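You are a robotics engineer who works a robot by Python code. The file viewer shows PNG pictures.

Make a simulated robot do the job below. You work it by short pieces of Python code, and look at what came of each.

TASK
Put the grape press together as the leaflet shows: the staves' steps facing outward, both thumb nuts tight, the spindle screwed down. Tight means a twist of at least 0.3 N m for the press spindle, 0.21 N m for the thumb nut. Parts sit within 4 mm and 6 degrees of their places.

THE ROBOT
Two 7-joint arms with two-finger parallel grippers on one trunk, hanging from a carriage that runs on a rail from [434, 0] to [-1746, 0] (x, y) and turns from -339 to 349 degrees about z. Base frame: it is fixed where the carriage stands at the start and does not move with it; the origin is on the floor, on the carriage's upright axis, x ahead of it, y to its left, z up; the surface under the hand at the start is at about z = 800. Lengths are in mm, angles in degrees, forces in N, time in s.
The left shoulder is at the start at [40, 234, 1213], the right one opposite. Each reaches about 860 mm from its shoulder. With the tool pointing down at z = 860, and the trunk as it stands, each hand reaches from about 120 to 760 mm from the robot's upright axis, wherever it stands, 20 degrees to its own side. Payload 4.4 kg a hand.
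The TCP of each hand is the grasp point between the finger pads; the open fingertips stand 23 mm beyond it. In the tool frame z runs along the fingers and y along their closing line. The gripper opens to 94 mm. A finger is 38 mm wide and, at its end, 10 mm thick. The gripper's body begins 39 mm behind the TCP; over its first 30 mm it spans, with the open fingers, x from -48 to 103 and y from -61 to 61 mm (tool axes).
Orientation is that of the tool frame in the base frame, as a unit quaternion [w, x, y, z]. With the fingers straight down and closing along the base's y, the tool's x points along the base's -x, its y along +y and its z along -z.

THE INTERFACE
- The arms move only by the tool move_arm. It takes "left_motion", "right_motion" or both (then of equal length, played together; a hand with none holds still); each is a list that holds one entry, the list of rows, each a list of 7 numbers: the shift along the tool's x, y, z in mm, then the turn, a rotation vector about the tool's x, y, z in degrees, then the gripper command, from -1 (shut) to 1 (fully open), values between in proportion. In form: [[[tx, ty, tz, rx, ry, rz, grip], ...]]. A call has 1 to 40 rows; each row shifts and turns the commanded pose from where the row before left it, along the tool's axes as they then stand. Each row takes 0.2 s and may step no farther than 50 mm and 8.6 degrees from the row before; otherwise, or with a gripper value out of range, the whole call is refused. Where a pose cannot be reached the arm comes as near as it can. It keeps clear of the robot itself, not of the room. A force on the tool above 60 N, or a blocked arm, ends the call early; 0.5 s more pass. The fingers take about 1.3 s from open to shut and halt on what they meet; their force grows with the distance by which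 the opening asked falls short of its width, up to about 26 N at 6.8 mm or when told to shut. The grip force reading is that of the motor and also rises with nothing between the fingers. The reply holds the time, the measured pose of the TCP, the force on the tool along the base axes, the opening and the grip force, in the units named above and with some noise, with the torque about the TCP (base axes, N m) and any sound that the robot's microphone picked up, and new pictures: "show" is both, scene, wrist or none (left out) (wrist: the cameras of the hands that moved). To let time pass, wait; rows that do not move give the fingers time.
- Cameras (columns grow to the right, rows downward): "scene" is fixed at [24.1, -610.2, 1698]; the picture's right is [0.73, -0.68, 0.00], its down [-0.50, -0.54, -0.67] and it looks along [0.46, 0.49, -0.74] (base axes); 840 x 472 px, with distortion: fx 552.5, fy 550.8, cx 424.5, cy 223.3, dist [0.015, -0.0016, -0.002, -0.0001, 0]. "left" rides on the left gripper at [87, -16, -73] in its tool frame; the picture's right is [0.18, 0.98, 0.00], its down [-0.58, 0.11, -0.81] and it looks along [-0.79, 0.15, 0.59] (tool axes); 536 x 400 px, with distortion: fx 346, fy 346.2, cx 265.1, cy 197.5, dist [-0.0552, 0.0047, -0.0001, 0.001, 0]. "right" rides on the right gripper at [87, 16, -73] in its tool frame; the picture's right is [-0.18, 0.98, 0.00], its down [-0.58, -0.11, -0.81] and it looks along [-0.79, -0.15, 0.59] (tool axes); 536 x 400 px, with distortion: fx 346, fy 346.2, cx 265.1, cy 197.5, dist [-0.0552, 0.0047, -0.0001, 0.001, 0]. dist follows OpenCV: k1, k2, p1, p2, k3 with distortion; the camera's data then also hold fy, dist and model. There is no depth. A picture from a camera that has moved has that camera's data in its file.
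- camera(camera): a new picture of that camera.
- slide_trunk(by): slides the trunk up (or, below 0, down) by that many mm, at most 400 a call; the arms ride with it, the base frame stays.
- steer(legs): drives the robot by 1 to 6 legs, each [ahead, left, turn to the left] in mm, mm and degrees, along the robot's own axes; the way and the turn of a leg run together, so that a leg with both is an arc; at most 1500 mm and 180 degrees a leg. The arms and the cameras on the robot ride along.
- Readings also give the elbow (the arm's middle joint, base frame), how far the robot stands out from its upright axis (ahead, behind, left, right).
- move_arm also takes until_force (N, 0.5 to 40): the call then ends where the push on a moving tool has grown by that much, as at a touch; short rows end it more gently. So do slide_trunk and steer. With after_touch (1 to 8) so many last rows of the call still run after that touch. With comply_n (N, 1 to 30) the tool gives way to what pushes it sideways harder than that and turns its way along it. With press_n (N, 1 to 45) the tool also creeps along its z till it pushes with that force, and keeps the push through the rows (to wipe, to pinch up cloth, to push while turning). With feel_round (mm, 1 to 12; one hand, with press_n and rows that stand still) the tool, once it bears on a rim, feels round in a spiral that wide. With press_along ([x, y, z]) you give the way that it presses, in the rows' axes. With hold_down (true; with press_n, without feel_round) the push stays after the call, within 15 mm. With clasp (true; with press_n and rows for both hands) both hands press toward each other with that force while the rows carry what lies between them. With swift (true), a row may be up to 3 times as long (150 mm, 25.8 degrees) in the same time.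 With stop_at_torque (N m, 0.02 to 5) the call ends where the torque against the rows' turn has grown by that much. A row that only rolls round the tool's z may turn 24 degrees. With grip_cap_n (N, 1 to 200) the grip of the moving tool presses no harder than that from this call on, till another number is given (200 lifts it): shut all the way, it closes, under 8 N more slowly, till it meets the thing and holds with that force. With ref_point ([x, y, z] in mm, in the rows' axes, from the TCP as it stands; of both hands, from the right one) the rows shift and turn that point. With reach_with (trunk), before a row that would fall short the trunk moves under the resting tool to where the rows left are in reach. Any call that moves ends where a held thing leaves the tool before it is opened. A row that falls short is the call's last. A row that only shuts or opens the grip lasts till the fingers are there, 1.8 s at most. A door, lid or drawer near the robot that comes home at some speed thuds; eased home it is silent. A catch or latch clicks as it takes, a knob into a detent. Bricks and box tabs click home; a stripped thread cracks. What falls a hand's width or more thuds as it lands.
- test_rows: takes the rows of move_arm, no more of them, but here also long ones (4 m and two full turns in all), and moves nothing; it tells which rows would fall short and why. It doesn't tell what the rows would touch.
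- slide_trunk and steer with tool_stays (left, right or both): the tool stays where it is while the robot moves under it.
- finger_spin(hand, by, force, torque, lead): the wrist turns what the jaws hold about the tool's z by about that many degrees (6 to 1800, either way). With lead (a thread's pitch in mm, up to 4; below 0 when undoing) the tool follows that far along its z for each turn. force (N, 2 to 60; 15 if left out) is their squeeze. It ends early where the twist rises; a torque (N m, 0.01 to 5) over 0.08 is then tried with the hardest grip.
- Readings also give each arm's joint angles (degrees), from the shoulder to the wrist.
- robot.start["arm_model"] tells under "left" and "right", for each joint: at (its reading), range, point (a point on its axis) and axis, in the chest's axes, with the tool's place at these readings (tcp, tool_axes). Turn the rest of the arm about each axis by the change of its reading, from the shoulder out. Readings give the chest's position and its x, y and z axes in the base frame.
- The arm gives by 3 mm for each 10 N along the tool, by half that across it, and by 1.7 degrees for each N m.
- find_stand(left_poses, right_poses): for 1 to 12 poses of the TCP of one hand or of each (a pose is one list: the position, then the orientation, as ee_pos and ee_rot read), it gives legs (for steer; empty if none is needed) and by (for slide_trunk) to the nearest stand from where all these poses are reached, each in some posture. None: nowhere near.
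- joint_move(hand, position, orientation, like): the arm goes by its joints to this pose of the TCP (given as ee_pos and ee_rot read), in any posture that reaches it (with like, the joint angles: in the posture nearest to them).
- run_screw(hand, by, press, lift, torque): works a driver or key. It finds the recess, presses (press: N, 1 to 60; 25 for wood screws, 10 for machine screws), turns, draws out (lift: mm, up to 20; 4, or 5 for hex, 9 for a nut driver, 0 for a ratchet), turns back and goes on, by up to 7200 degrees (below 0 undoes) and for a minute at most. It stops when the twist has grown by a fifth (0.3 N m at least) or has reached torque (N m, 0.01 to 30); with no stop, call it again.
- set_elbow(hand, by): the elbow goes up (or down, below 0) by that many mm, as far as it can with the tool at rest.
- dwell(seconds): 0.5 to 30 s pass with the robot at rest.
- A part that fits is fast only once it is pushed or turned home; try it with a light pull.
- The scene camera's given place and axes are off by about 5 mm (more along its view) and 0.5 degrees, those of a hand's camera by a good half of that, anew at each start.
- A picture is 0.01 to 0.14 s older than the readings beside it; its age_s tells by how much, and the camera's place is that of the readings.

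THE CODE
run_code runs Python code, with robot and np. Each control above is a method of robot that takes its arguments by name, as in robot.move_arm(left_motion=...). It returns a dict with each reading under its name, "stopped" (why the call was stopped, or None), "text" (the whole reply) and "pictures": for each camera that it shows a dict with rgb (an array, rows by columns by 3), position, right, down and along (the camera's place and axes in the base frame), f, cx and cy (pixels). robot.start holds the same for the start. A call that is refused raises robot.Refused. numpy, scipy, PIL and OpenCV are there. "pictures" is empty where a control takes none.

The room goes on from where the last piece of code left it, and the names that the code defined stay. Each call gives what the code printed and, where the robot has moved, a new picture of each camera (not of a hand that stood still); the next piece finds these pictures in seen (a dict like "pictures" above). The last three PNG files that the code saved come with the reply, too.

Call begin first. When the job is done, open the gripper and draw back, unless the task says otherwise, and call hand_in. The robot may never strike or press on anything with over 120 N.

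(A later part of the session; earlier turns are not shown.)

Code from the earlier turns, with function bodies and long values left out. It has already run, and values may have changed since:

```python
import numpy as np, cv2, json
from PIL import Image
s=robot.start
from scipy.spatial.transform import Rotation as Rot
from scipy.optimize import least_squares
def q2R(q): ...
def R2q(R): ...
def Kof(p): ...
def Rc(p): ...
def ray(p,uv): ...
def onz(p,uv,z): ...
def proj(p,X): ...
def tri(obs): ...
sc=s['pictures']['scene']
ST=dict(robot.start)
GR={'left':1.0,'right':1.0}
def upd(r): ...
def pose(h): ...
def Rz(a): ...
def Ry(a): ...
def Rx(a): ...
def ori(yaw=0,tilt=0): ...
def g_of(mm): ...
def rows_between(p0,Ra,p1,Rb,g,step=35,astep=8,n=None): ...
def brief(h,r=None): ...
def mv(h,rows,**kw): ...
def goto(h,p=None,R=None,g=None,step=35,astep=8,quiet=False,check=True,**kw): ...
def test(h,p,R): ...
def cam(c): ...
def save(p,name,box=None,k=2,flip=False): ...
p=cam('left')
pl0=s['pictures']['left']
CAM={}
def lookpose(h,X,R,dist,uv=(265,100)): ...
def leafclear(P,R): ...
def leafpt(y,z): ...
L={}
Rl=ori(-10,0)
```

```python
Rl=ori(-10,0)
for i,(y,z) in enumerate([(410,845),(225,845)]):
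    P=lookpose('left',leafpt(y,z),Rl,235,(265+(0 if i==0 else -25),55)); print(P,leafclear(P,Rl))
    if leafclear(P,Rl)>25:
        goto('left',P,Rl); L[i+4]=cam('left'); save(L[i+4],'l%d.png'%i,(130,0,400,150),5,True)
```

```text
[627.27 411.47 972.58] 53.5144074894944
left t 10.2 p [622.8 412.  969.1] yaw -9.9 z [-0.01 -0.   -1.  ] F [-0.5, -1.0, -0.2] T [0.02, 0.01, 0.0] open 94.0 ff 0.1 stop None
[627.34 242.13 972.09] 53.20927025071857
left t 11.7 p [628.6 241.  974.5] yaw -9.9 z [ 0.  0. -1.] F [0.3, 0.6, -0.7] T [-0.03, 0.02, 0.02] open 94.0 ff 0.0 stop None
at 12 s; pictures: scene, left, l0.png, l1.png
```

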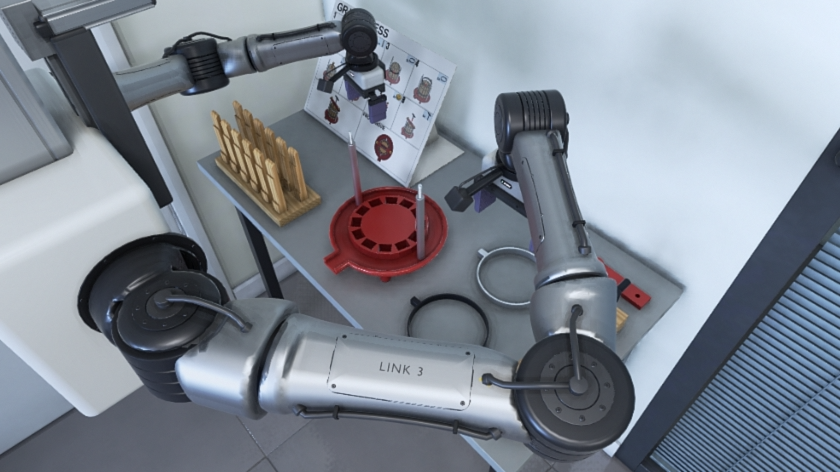

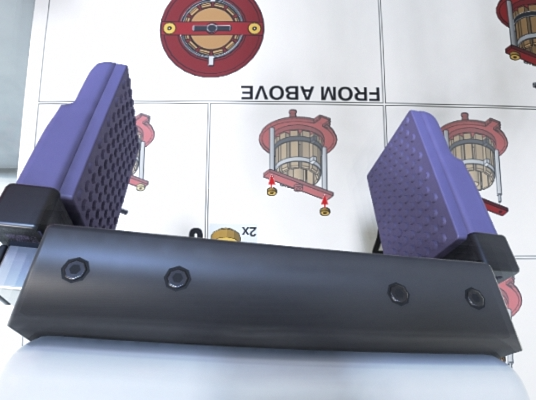

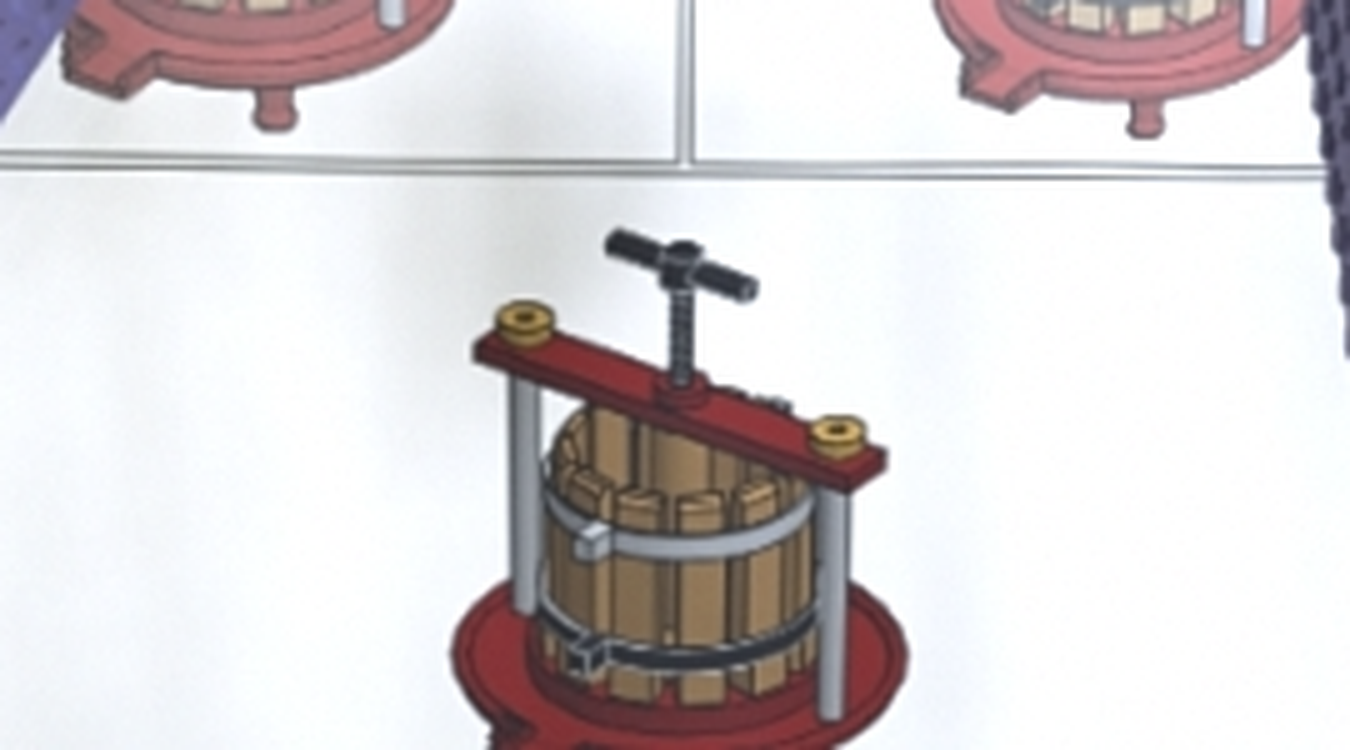

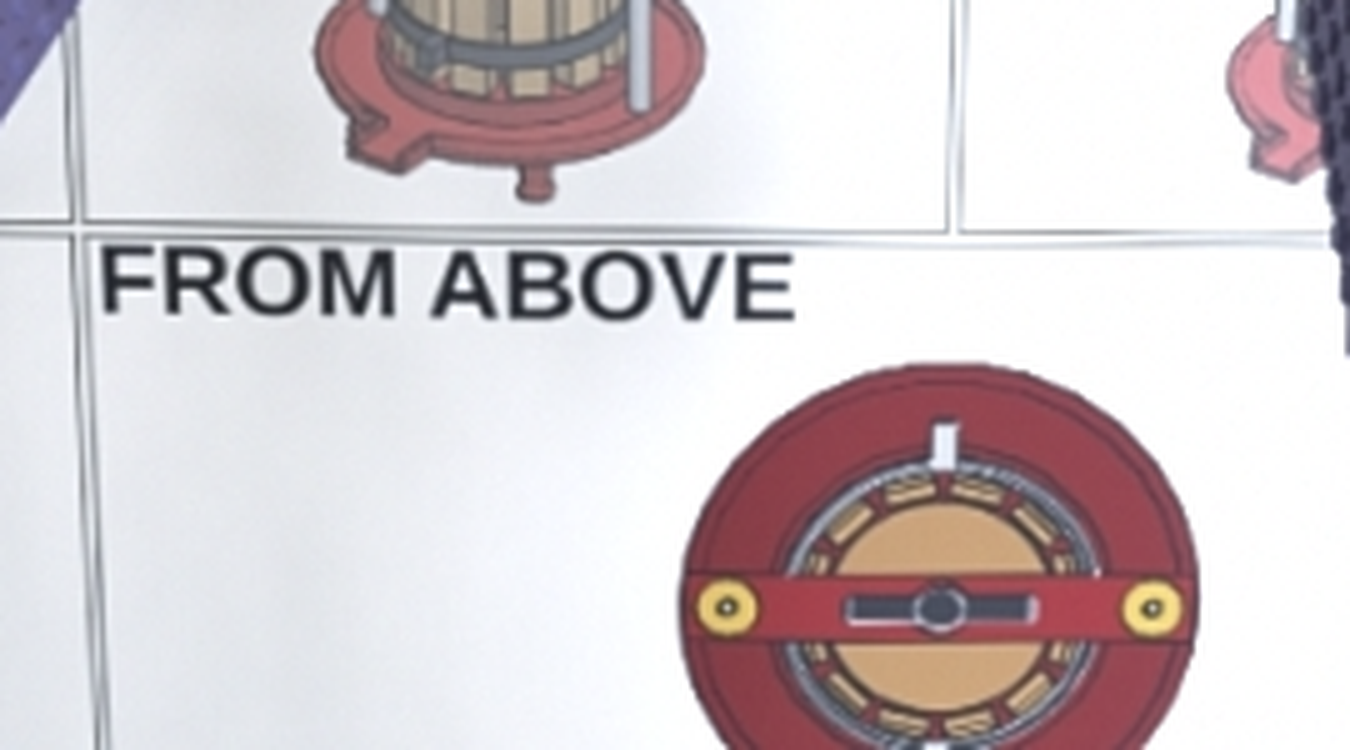

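```python
for i in range(6):
    r=upd(robot.dwell(seconds=0.5)); brief('left'); 
for i in range(4):
    r=robot.camera(camera='left'); print(r['pictures']['left']['position'],r['pictures']['left']['along'],[k for k in r.keys()] if i==0 else '')
print(ST['text'])
```

```text
left t 12.2 p [628.7 240.7 974.4] yaw -10.0 z [ 0.  0. -1.] F [-0.2, 0.1, 0.2] T [0.02, 0.0, -0.01] open 94.0 ff 0.0 stop None
left t 12.7 p [628.8 240.7 974.4] yaw -10.0 z [ 0.  0. -1.] F [-0.4, 0.8, 0.0] T [-0.03, -0.02, 0.03] open 94.0 ff 0.1 stop None
left t 13.2 p [628.8 240.8 974.4] yaw -10.0 z [ 0.  0. -1.] F [0.3, 0.0, 0.5] T [0.02, -0.01, -0.03] open 94.0 ff 0.0 stop None
left t 13.8 p [628.8 240.7 974.4] yaw -10.0 z [ 0.  0. -1.] F [0.9, -0.2, 0.4] T [-0.05, 0.0, 0.04] open 94.0 ff 0.0 stop None
left t 14.3 p [628.8 240.7 974.4] yaw -10.0 z [ 0.  0. -1.] F [0.3, -0.9, -0.2] T [0.0, -0.02, 0.02] open 94.0 ff 0.0 stop None
left t 14.8 p [628.8 240.7 974.4] yaw -10.0 z [ 0.  0. -1.] F [-0.2, -1.0, -1.0] T [0.0, -0.02, 0.02] open 94.0 ff 0.0 stop None
[ 540.1  238.  1046.4] [ 0.81  0.01 -0.59] ['stopped', 'text', 'taken', 'pictures']
[ 540.1  238.  1046.4] [ 0.81  0.01 -0.59] 
[ 540.1  238.  1046.4] [ 0.81  0.01 -0.59] 
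[ 540.1  238.  1046.4] [ 0.81  0.01 -0.59] 
t: 14.8
left_ee_pos: [628.8, 240.7, 974.4]
left_ee_rot: [0.001, 0.087, 0.996, 0.001]
left_force: [-0.2, -1.0, -1.0]
left_mean force: [-0.27, 0.31, 0.12]
left_wrist_torque: [0.0, -0.02, 0.02]
left_opening: 94.0
left_finger_force: 0.0
left_joint angles: [66.5, 31.9, -61.9, 74.8, 66.6, -98.5, 26.4]
left_elbow: [352.1, 409.8, 1096.7]
right_ee_pos: [479.3, -299.4, 1129.4]
right_ee_rot: [-0.001, 0.0, 1.0, 0.0]
right_force: [-1.1, 0.3, 0.8]
right_mean force: [0.07, -0.4, 0.27]
right_wrist_torque: [-0.02, 0.0, 0.02]
right_opening: 94.1
right_finger_force: 0.0
right_joint angles: [88.0, 58.0, -75.2, 111.0, 93.7, -102.6, 53.3]
right_elbow: [263.2, -537.1, 1215.9]
trunk travel left (down, up): [-356.0, 414.0]
robot x, y, heading: [2.1, -2.9, 0.1]
stands out: [683.0, 94.0, 492.0, 612.0]
chest position: [0.2, 0.5, 1217.9]
chest axes: [[1.0, 0.0, 0.0], [0.0, 1.0, 0.0], [0.0, 0.0, 1.0]]
at 15 s; pictures: scene
```

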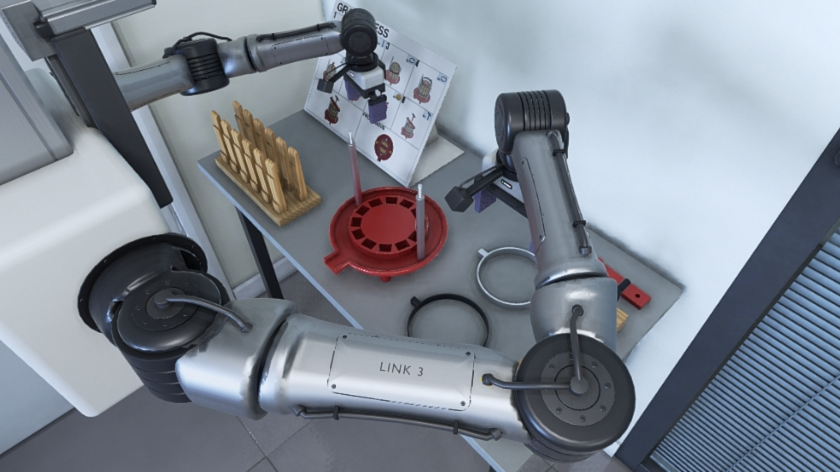

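```python
LOG=[]
def shot(h):
    upd(robot.dwell(seconds=0.5))
    p=cam(h); P,R=pose(h); p['P']=P;p['R']=R;p['h']=h;p['open']=ST[h+'_opening'];LOG.append(p)
    return p
def rel(p): return p['R'].T@(p['position']-p['P']), Rot.from_matrix(CAM[p['h']][1].T@p['R'].T@Rc(p)).as_rotvec(degrees=True)
goto('left',[600,241,1130],ori(-10,0))
R=ori(-10,-15)
P=lookpose('left',[507,22,850],R,330,(265,100));print(P)
P=np.array(P);test('left',P,R)
```

```text
left t 16.2 p [ 599.9  242.1 1129.9] yaw -9.9 z [ 0.  0. -1.] F [0.2, -0.6, 0.1] T [0.03, -0.02, -0.04] open 94.0 ff 0.0 stop None
[ 446.31   13.57 1059.11]
every row is in reach
at 16 s; pictures: scene, left
```

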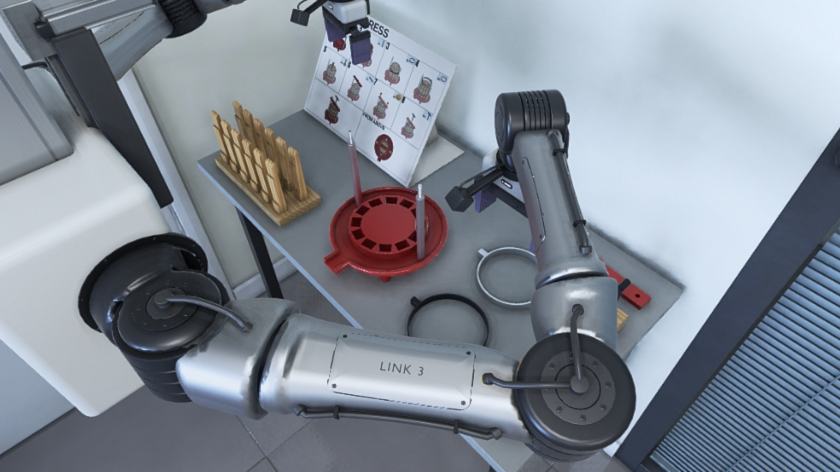

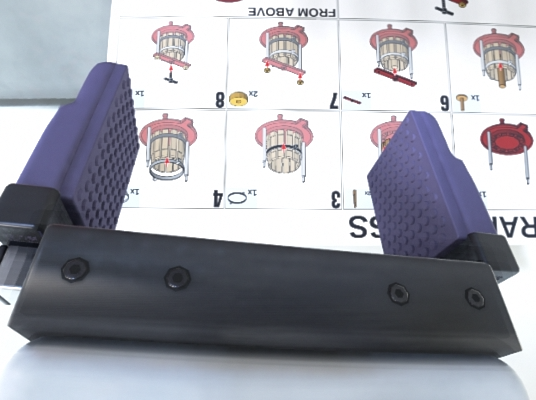

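```python
goto('left',[440,15,1110],ori(-10,-15))
b1=shot('left');print(rel(b1)); save(b1,'a.png',(60,0,480,240),3.2)
```

```text
left t 18.2 p [ 443.5   15.3 1109.9] yaw -9.9 z [-0.26  0.04 -0.96] F [-0.8, -0.8, 0.3] T [0.01, 0.01, 0.0] open 94.0 ff 0.0 stop None
(array([ 90.57, -16.17, -73.26]), array([-0.14, -0.  ,  0.27]))
at 19 s; pictures: scene, left, a.png
```

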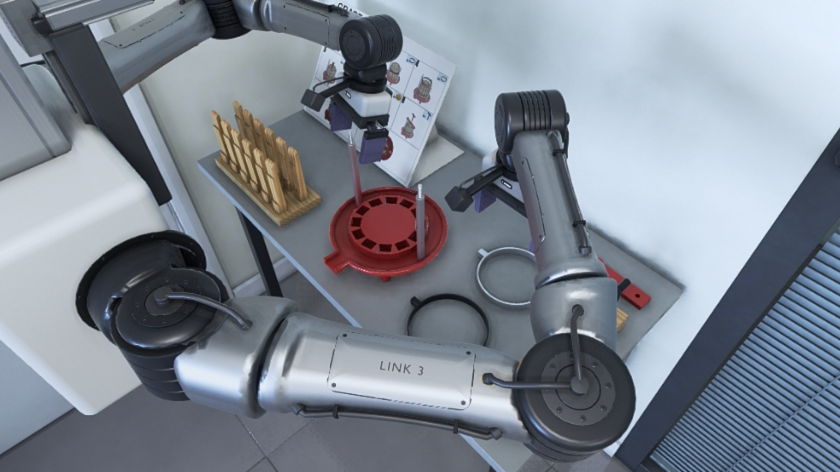

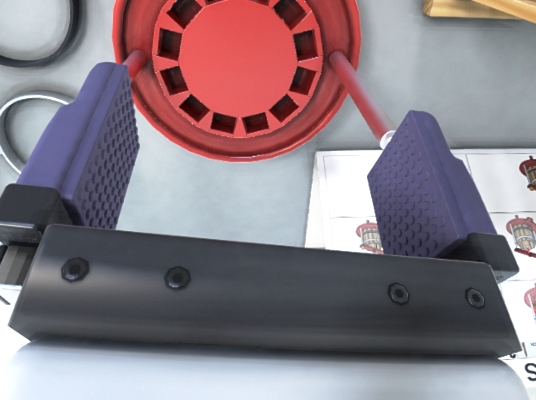

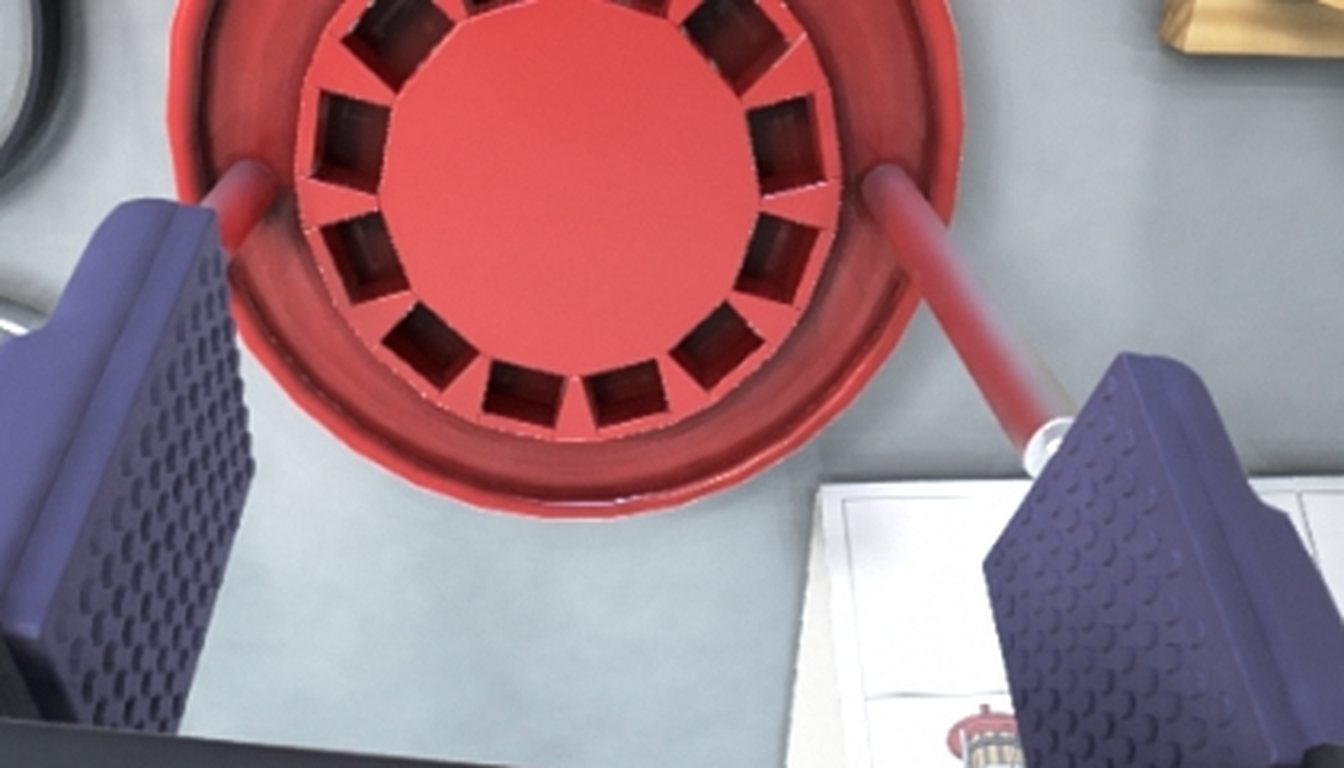

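```python
CMD={h:pose(h) for h in('left','right')}
def apply_rows(P,R,rows):
    P=P.copy();R=R.copy()
    for r in rows:
        P=P+R@np.array(r[:3]);R=R@Rot.from_rotvec(r[3:6],degrees=True).as_matrix()
    return P,R
def gotoc(h,p=None,R=None,g=None,step=35,astep=8,quiet=False,**kw):
    p0,Ra=CMD[h]
    p=p0 if p is None else np.array(p,float); R=Ra if R is None else R
    g=GR[h] if g is None else g
    rows=rows_between(p0,Ra,p,R,g,step,astep)
    r=mv(h,rows,**kw); CMD[h]=(p,R)
    if r['stopped']: CMD[h]=pose(h)
    if not quiet: brief(h)
    return r
def campose(p):
    c,M=CAM[p['h']]
    R=Rc(p)@M.T
    return p['position']-R@c,R
def cmp(p):
    h=p['h'];Pc,Rcm=campose(p)
    print(' read-cmd',p['P']-CMD[h][0],Rot.from_matrix(p['R']@CMD[h][1].T).as_rotvec(degrees=True),' cam-cmd',Pc-CMD[h][0],Rot.from_matrix(Rcm@CMD[h][1].T).as_rotvec(degrees=True),'chest',ST['chest position'])
    p['cmd']=CMD[h]
cmp(b1)
B=[b1]
for P,R in [([400,15,1090],ori(-10,-15)),([440,15,1080],ori(-10,-35)),([470,80,1080],ori(-50,-15)),([450,-20,1090],ori(20,-15)),([400,15,1090],ori(-10,-15))]:
    gotoc('left',P,R); B.append(shot('left')); cmp(B[-1])
def montage(ps,name,cols=2,k=1.5,box=(0,0,536,260)):
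    ims=[(p['rgb'] if isinstance(p,dict) else p)[box[1]:box[3],box[0]:box[2]] for p in ps]
    while len(ims)%cols: ims.append(ims[0]*0)
    im=np.vstack([np.hstack(ims[i:i+cols]) for i in range(0,len(ims),cols)])
    save(im,name,k=k)
montage(B,'a.png')
```

```text
read-cmd [0. 0. 0.] [0. 0. 0.]  cam-cmd [-0.4   2.22  0.68] [ 0.17 -0.13 -0.22] chest [-0.3, -0.1, 1222.4]
left t 19.4 p [ 398.6   16.2 1090.3] yaw -9.9 z [-0.26  0.04 -0.96] F [-1.0, -0.9, 0.5] T [0.0, -0.06, 0.0] open 94.0 ff 0.0 stop None
 read-cmd [-1.3  0.7  1. ] [-0.13  0.23  0.07]  cam-cmd [0.44 1.75 1.64] [ 0.07  0.13 -0.07] chest [-0.3, 0.4, 1218.5]
left t 21.0 p [ 437.7   14.2 1080.9] yaw -10.2 z [-0.56  0.1  -0.82] F [0.6, 0.3, 0.0] T [0.03, 0.02, 0.03] open 94.0 ff 0.0 stop None
 read-cmd [-2.3 -0.9  1. ] [ 0.04 -0.21 -0.12]  cam-cmd [-0.74 -0.29  0.61] [-0.02 -0.09 -0.43] chest [-0.4, -1.4, 1226.1]
left t 23.1 p [ 466.7   79.8 1079.5] yaw -50.1 z [-0.16  0.2  -0.97] F [0.1, -0.1, -0.7] T [-0.02, 0.0, -0.01] open 94.0 ff 0.0 stop None
 read-cmd [-3.  -0.2  0.9] [-0.02 -0.04  0.12]  cam-cmd [-1.06 -1.17  1.65] [ 0.17 -0.17 -0.15] chest [-0.1, -1.5, 1219.4]
left t 25.8 p [ 448.5  -22.3 1091.6] yaw 19.7 z [-0.24 -0.09 -0.97] F [0.8, -1.2, -0.3] T [-0.01, 0.01, 0.02] open 94.0 ff 0.1 stop None
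 read-cmd [-1.4 -2.2  1.6] [ 0.13  0.07 -0.39]  cam-cmd [-0.82  0.12  1.58] [ 0.19  0.15 -0.61] chest [0.1, 0.5, 1215.4]
left t 27.4 p [ 399.8   14.2 1092.5] yaw -10.2 z [-0.25  0.05 -0.97] F [-1.1, 0.4, -0.3] T [0.01, -0.02, 0.0] open 94.0 ff 0.1 stop None
 read-cmd [ 0.1 -1.3  2.4] [ 0.3   0.09 -0.11]  cam-cmd [ 1.59 -0.33  1.29] [ 0.41  0.12 -0.36] chest [0.1, 0.5, 1215.4]
at 28 s; pictures: scene, left, a.png
```

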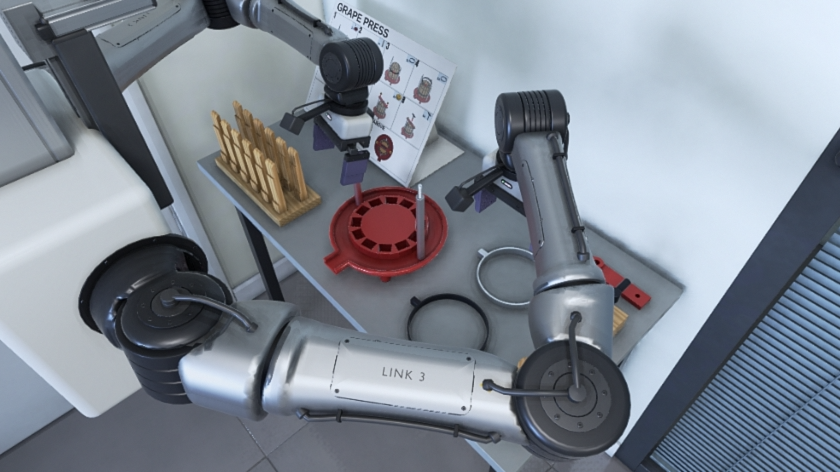

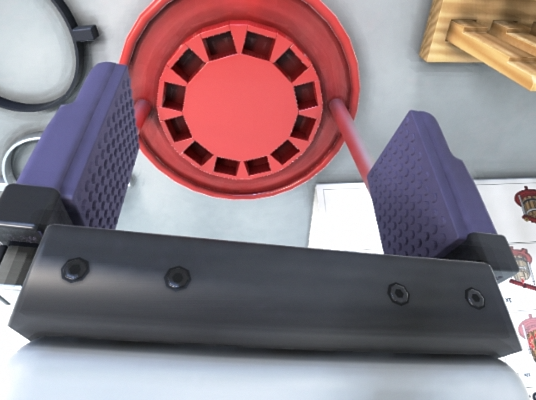

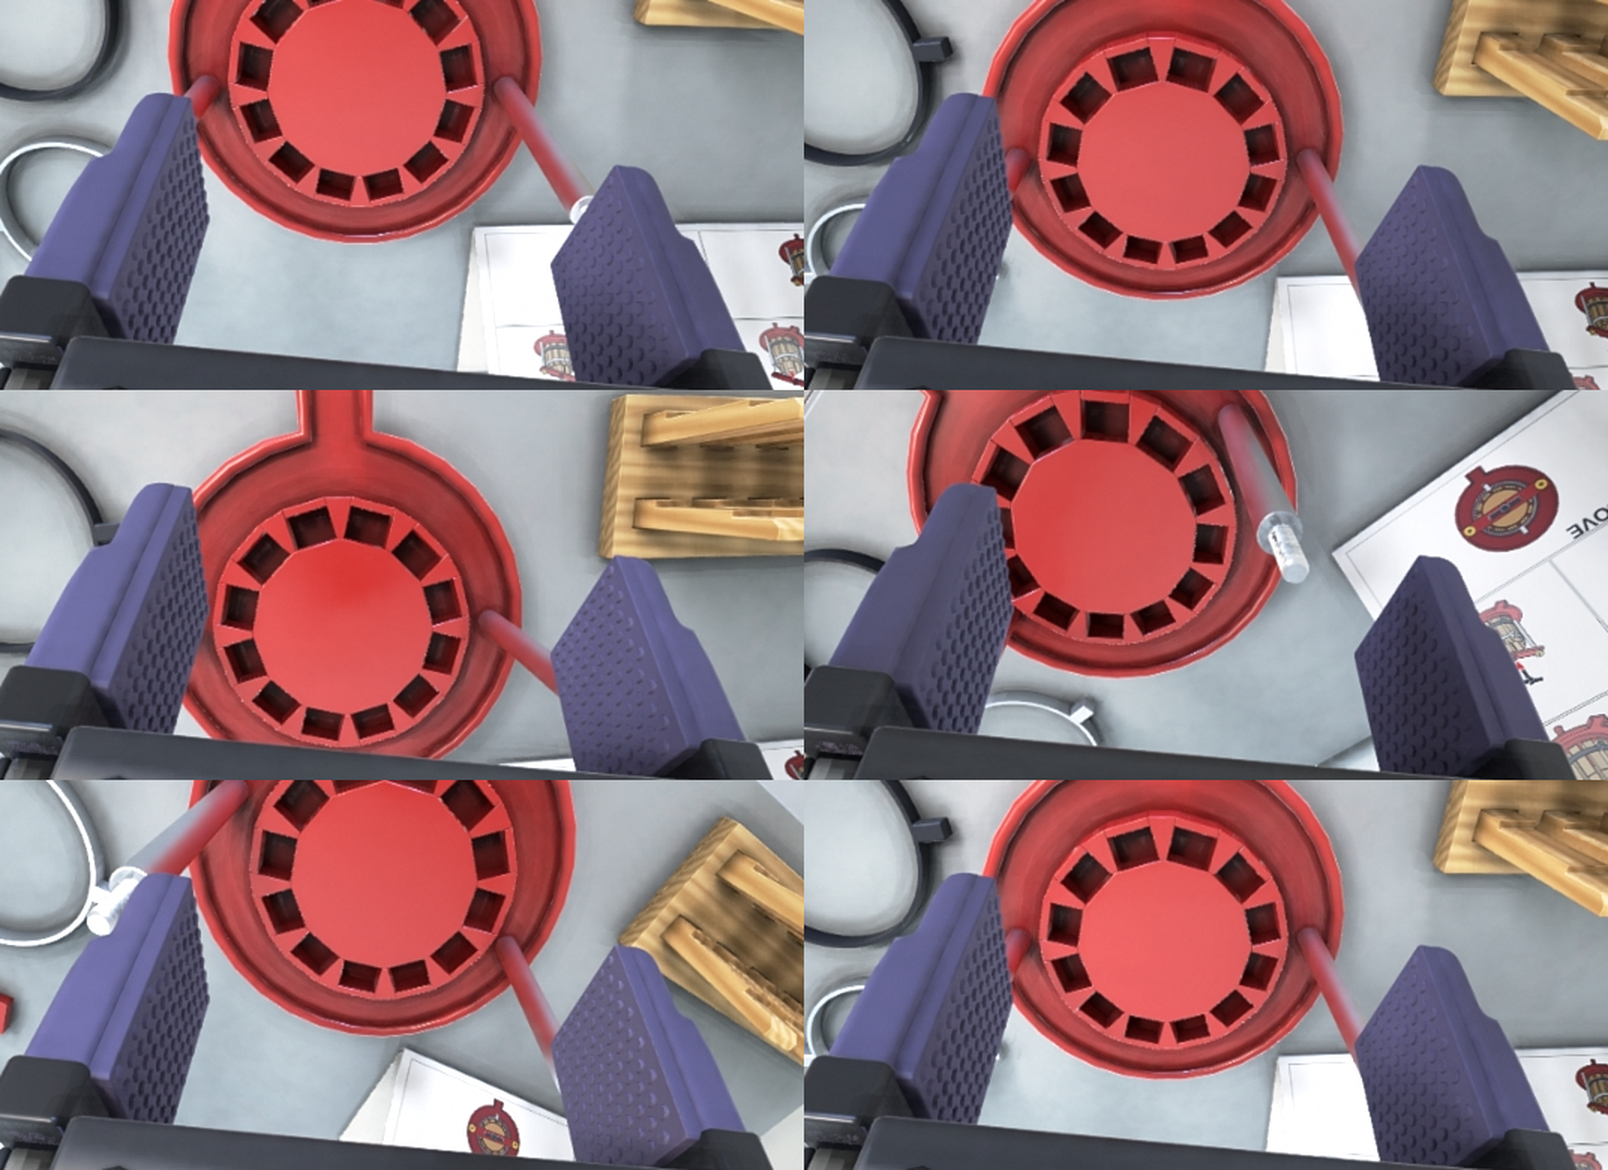

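```python
print('post1',tri([(B[3],(328.7,121.3)),(sc,(350,132))]))
print('post2',tri([(B[4],(67,93)),(sc,(420,186))]))
print('ctr',tri([(B[0],(238,57)),(B[1],(239,106)),(B[2],(228,153)),(B[3],(200,91)),(B[4],(256,59))]))
save(B[2],'a.png',(120,50,340,250),6)
```

```text
post1 (array([ 490.84,  100.41, 1035.81]), [array([2.3, 4.4]), array([-0.8,  0.8])])
post2 (array([ 485.39, -101.18, 1036.97]), [array([-3.4,  6.6]), array([-1.3,  1.4])])
ctr (array([479.22,  -0.2 , 848.8 ]), [array([-1.6, -0.7]), array([-0.4, -1.4]), array([0.7, 1.8]), array([-1.3, -1.5]), array([0.3, 2.7])])
at 28 s; pictures: a.png
```

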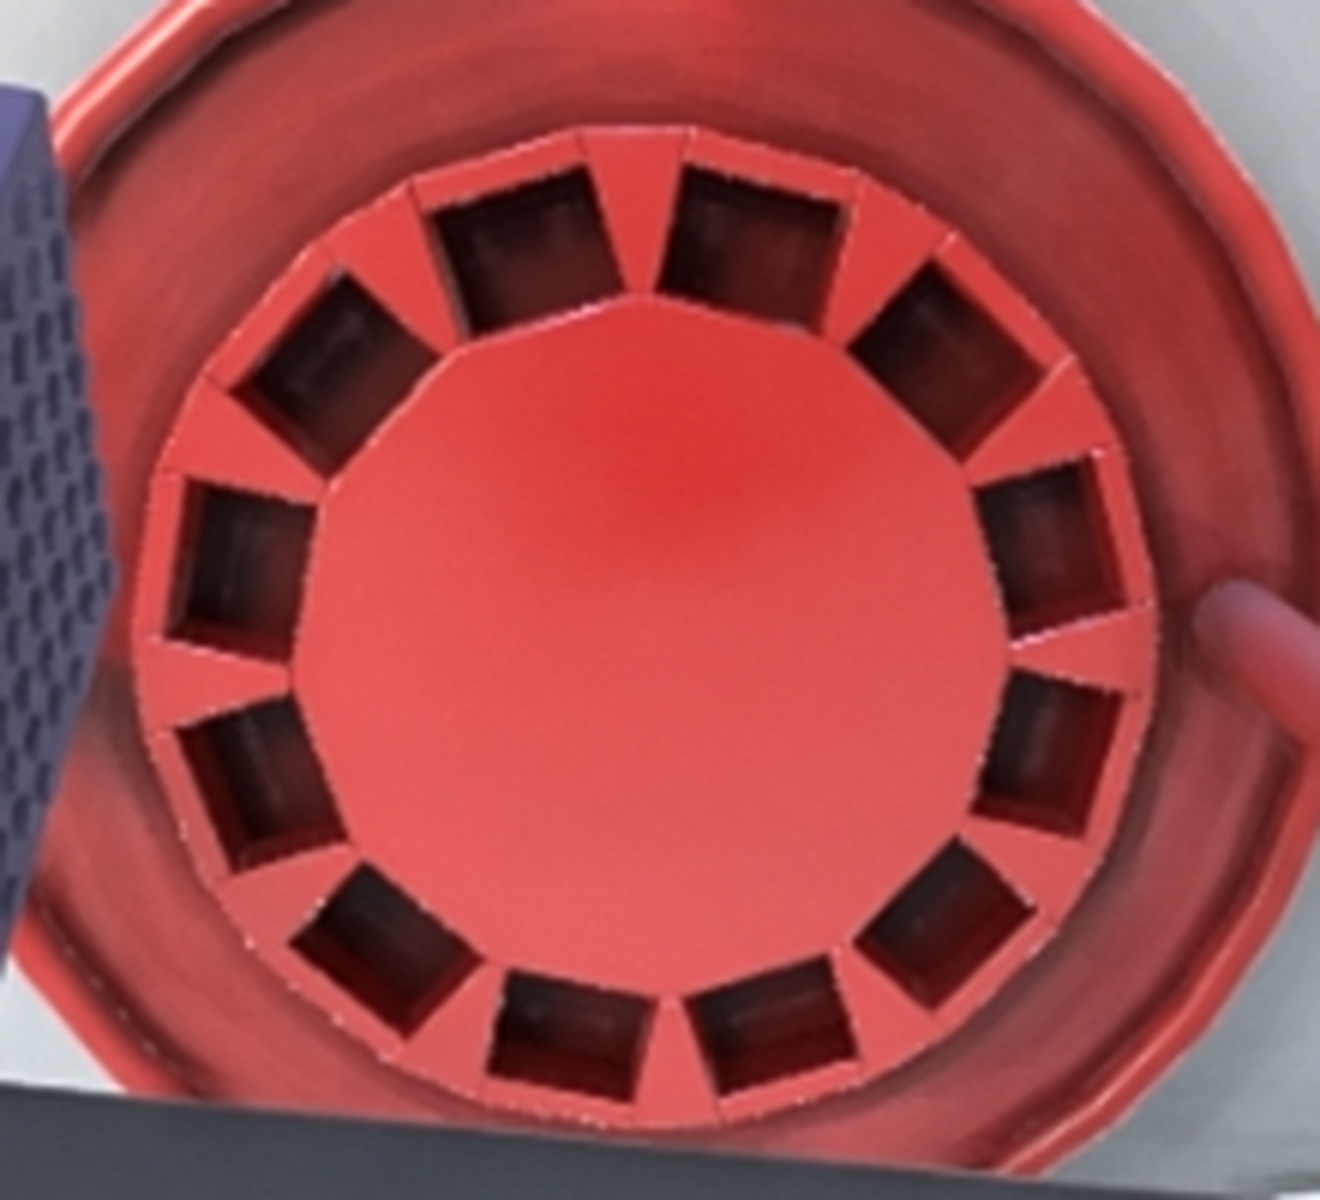

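```python
from scipy.ndimage import map_coordinates, gaussian_filter
def sock_edges(m,n=3):
    cx,cy,z,a0,ri,ro,w=m[:7]
    P=[];N=[]
    for k in range(12):
        a=np.radians(a0+15+30*k);er=np.array([np.cos(a),np.sin(a),0]);et=np.array([-np.sin(a),np.cos(a),0]);c=np.array([cx,cy,z])
        for t in np.linspace(-.3,.3,n):
            P+= [c+er*ri+et*w*t,c+er*ro+et*w*t,c+er*((ri+ro)/2+(ro-ri)*t)+et*w/2,c+er*((ri+ro)/2+(ro-ri)*t)-et*w/2]
            N+= [-er,er,et,-et]
    return np.array(P),np.array(N)
def fingermask(p):
    im=p['rgb'].astype(float); return (im[...,2]>im[...,0]*0.85)&(im[...,2]>60)
def find_edges(p,P,N,rng=4,pp=None):
    pp=pp or p
    im=gaussian_filter(p['rgb'][...,0].astype(float),0.5)
    uv=proj(pp,P);T=np.cross(N,[0,0,1.]);tv=proj(pp,P+T*.5)-uv;tv/=np.linalg.norm(tv,axis=1)[:,None]
    nv=np.c_[-tv[:,1],tv[:,0]];sg=np.sign(((proj(pp,P+N*.5)-uv)*nv).sum(1));nv*=sg[:,None]
    ss=np.arange(-rng,rng+.01,.25)
    pts=uv[:,None]+nv[:,None]*ss[None,:,None]
    v=map_coordinates(im,[pts[...,1],pts[...,0]],order=3,mode='nearest')
    g=np.gradient(v,axis=1)*4;i=g.argmax(1);gm=g.max(1)
    rgb=p['rgb'].astype(float)
    e=uv+nv*ss[i][:,None]
    o=e+nv*2
    col=np.stack([map_coordinates(rgb[...,c],[o[:,1],o[:,0]],order=1,mode='nearest') for c in range(3)],1)
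    ok=(gm>18)&(i>0)&(i<len(ss)-1)&(e[:,1]>3)&(e[:,0]>3)&(col[:,0]>1.4*col[:,2])&(col[:,0]>1.6*col[:,1])
    return e,nv,ok
def withpose(p,pos,M):
    q=dict(p);q['position']=pos;q['right'],q['down'],q['along']=M.T;return q
def pert(p,d):
    M=Rc(p);return withpose(p,p['position']+M@d[:3],M@Rot.from_rotvec(d[3:6],degrees=True).as_matrix())
m=np.array([479.5,0,850,0,53,71,24.])
def overlay(p,lines,name,box=(0,0,536,260),k=3,col=(0,255,0)):
    im=p['rgb'][box[1]:box[3],box[0]:box[2]];im=cv2.resize(im,None,fx=k,fy=k,interpolation=cv2.INTER_CUBIC)
    for l in lines:
        uv=((proj(p,np.array(l,float).reshape(-1,3))-box[:2]+.5)*k-.5)
        if len(uv)==1: cv2.circle(im,tuple(int(round(x)) for x in uv[0]),3,col,1)
        else: cv2.polylines(im,[np.round(uv*16).astype(np.int32)],False,col,1,cv2.LINE_AA,4)
    if name: Image.fromarray(im).save(name)
    return im
def sock_lines(m):
    cx,cy,z,a0,ri,ro,w=m[:7];L=[]
    for k in range(12):
        a=np.radians(a0+15+30*k);er=np.array([np.cos(a),np.sin(a),0]);et=np.array([-np.sin(a),np.cos(a),0]);c=np.array([cx,cy,z])
        L.append([c+er*r+et*t*w/2 for r,t in[(ri,-1),(ri,1),(ro,1),(ro,-1),(ri,-1)]])
    return L
# corners from the enlarged picture
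def z2(x,y,box=(120,50),k=6): return (box[0]+(x+.5)/k-.5,box[1]+(y+.5)/k-.5)
for c in [(430,212),(588,165),(625,290),(468,335),(688,995),(832,955),(862,1060),(720,1100)]:
    print(onz(B[2],z2(*c),850))
```

```text
[410.98 -31.1  850.  ]
[404.83  -6.23 850.  ]
[423.86  -1.66 850.  ]
[429.83 -26.8  850.  ]
[544.51   1.74 850.  ]
[538.63  27.53 850.  ]
[559.3   32.29 850.  ]
[565.32   6.33 850.  ]
at 28 s; pictures: none, as the robot has not moved
```

```python
def pnp_base(p,m,d0=None,its=(7,4,2.5,2)):
    d=np.zeros(6) if d0 is None else d0.copy()
    P,N=sock_edges(m)
    for rng in its:
        e,nv,ok=find_edges(p,P,N,rng,pert(p,d))
        f=lambda d:np.r_[((proj(pert(p,d),P[ok])-e[ok])*nv[ok]).sum(1),d[:3]/10,d[3:]/2]
        r=least_squares(f,d,loss='soft_l1',f_scale=.4);d=r.x
    return d,(e,nv,ok),np.median(abs(r.fun[:-6]))
m=np.array([484.5,0,850,0,59.5,80,26.])
Es=[]
for p in B:
    d,E,res=pnp_base(p,m);Es.append((d,E));print(d,E[2].sum(),res)
def variants(p,kind):
    c,M=CAM[p['h']]
    if kind=='cam': return p
    P,R=(p['P'],p['R']) if kind=='read' else p['cmd']
    return withpose(p,P+R@c,R@M)
for kind in('cam','read','cmd'):
    def f(x):
        P,N=sock_edges(x[:7]);out=[]
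        for p,(d,(e,nv,ok)) in zip(B,Es):
            out.append(((proj(pert(variants(p,kind),x[7:13]),P[ok])-e[ok])*nv[ok]).sum(1))
        return np.r_[np.concatenate(out),x[7:10]/2,x[10:13]/.3]
    r=least_squares(f,np.r_[m,np.zeros(6)],loss='soft_l1',f_scale=.5)
    print(kind,r.x,np.sqrt(np.mean(r.fun**2)))
```

```text
[-3.89 -1.93 -5.41 -0.36  0.8  -0.77] 114 0.4835893817420507
[-2.74 -3.25 -5.32 -0.17  0.58 -0.83] 144 0.4914539337044972
[-2.88 -1.09 -3.37 -0.08  0.66 -0.91] 144 0.4992913772638956
[ 1.63 -3.28 -4.43 -0.08  0.52 -0.88] 130 0.5039806140876439
[-4.41 -4.17 -5.76 -0.62  0.68 -0.75] 120 0.4930570681602521
[-3.34 -4.39 -6.02 -0.28  0.73 -0.83] 144 0.49103913229084717
cam [482.73  -0.05 865.39  -0.37  55.74  75.55  25.73   0.16  -1.02   1.85  -0.31   0.03  -0.74] 0.35369047992383634
read [482.56   0.91 860.54  -1.14  56.7   76.89  26.18   0.54   1.69   1.21   0.08   0.08   0.45] 0.5649583733114653
cmd [483.17   0.1  858.17  -0.8   57.14  77.46  26.4   -5.87  -1.89  -1.74  -0.38   0.92   0.48] 0.5466704145233423
at 28 s; pictures: none, as the robot has not moved
```

```python
gotoc('left',[400,15,1130],ori(-10,-15))
K=[]
for P,R in [([360,260,1110],ori(-10,-25)),([360,400,1110],ori(-10,-25)),([390,220,1110],ori(60,-10))]:
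    gotoc('left',P,R); K.append(shot('left')); cmp(K[-1])
for i in range(3): save(K[i],'k%d.png'%i,(0,0,536,260),2.8)
```

```text
left t 28.8 p [ 399.5   14.4 1131. ] yaw -10.1 z [-0.26  0.05 -0.96] F [0.7, -0.2, 0.7] T [-0.02, 0.0, 0.01] open 94.0 ff 0.1 stop None
left t 30.8 p [ 357.6  259.2 1114.3] yaw -9.9 z [-0.42  0.07 -0.91] F [0.1, 0.9, -0.3] T [-0.04, 0.0, 0.03] open 94.0 ff 0.0 stop None
 read-cmd [-2.2 -1.   4. ] [ 0.13  0.05 -0.02]  cam-cmd [ 0.6  -1.1   2.88] [ 0.35  0.19 -0.19] chest [-1.1, -0.3, 1214.6]
left t 32.5 p [ 358.9  400.1 1112.5] yaw -9.9 z [-0.42  0.07 -0.91] F [0.3, -0.5, 0.5] T [-0.01, -0.01, 0.02] open 94.0 ff 0.1 stop None
 read-cmd [-0.6  0.9  2.5] [ 0.13  0.05 -0.02]  cam-cmd [0.6  0.96 1.44] [ 0.33  0.13 -0.08] chest [-0.7, -0.9, 1213.3]
left t 35.2 p [ 388.7  219.  1110.7] yaw 59.9 z [-0.08 -0.15 -0.98] F [0.2, -0.1, -0.5] T [-0.01, 0.01, 0.0] open 94.0 ff 0.1 stop None
 read-cmd [-1.1 -0.8  0.7] [-0.16 -0.29 -0.1 ]  cam-cmd [-3.36  1.58  0.06] [-0.09 -0.08 -0.31] chest [0.2, 0.3, 1210.5]
at 36 s; pictures: scene, left, k0.png, k1.png, k2.png
```

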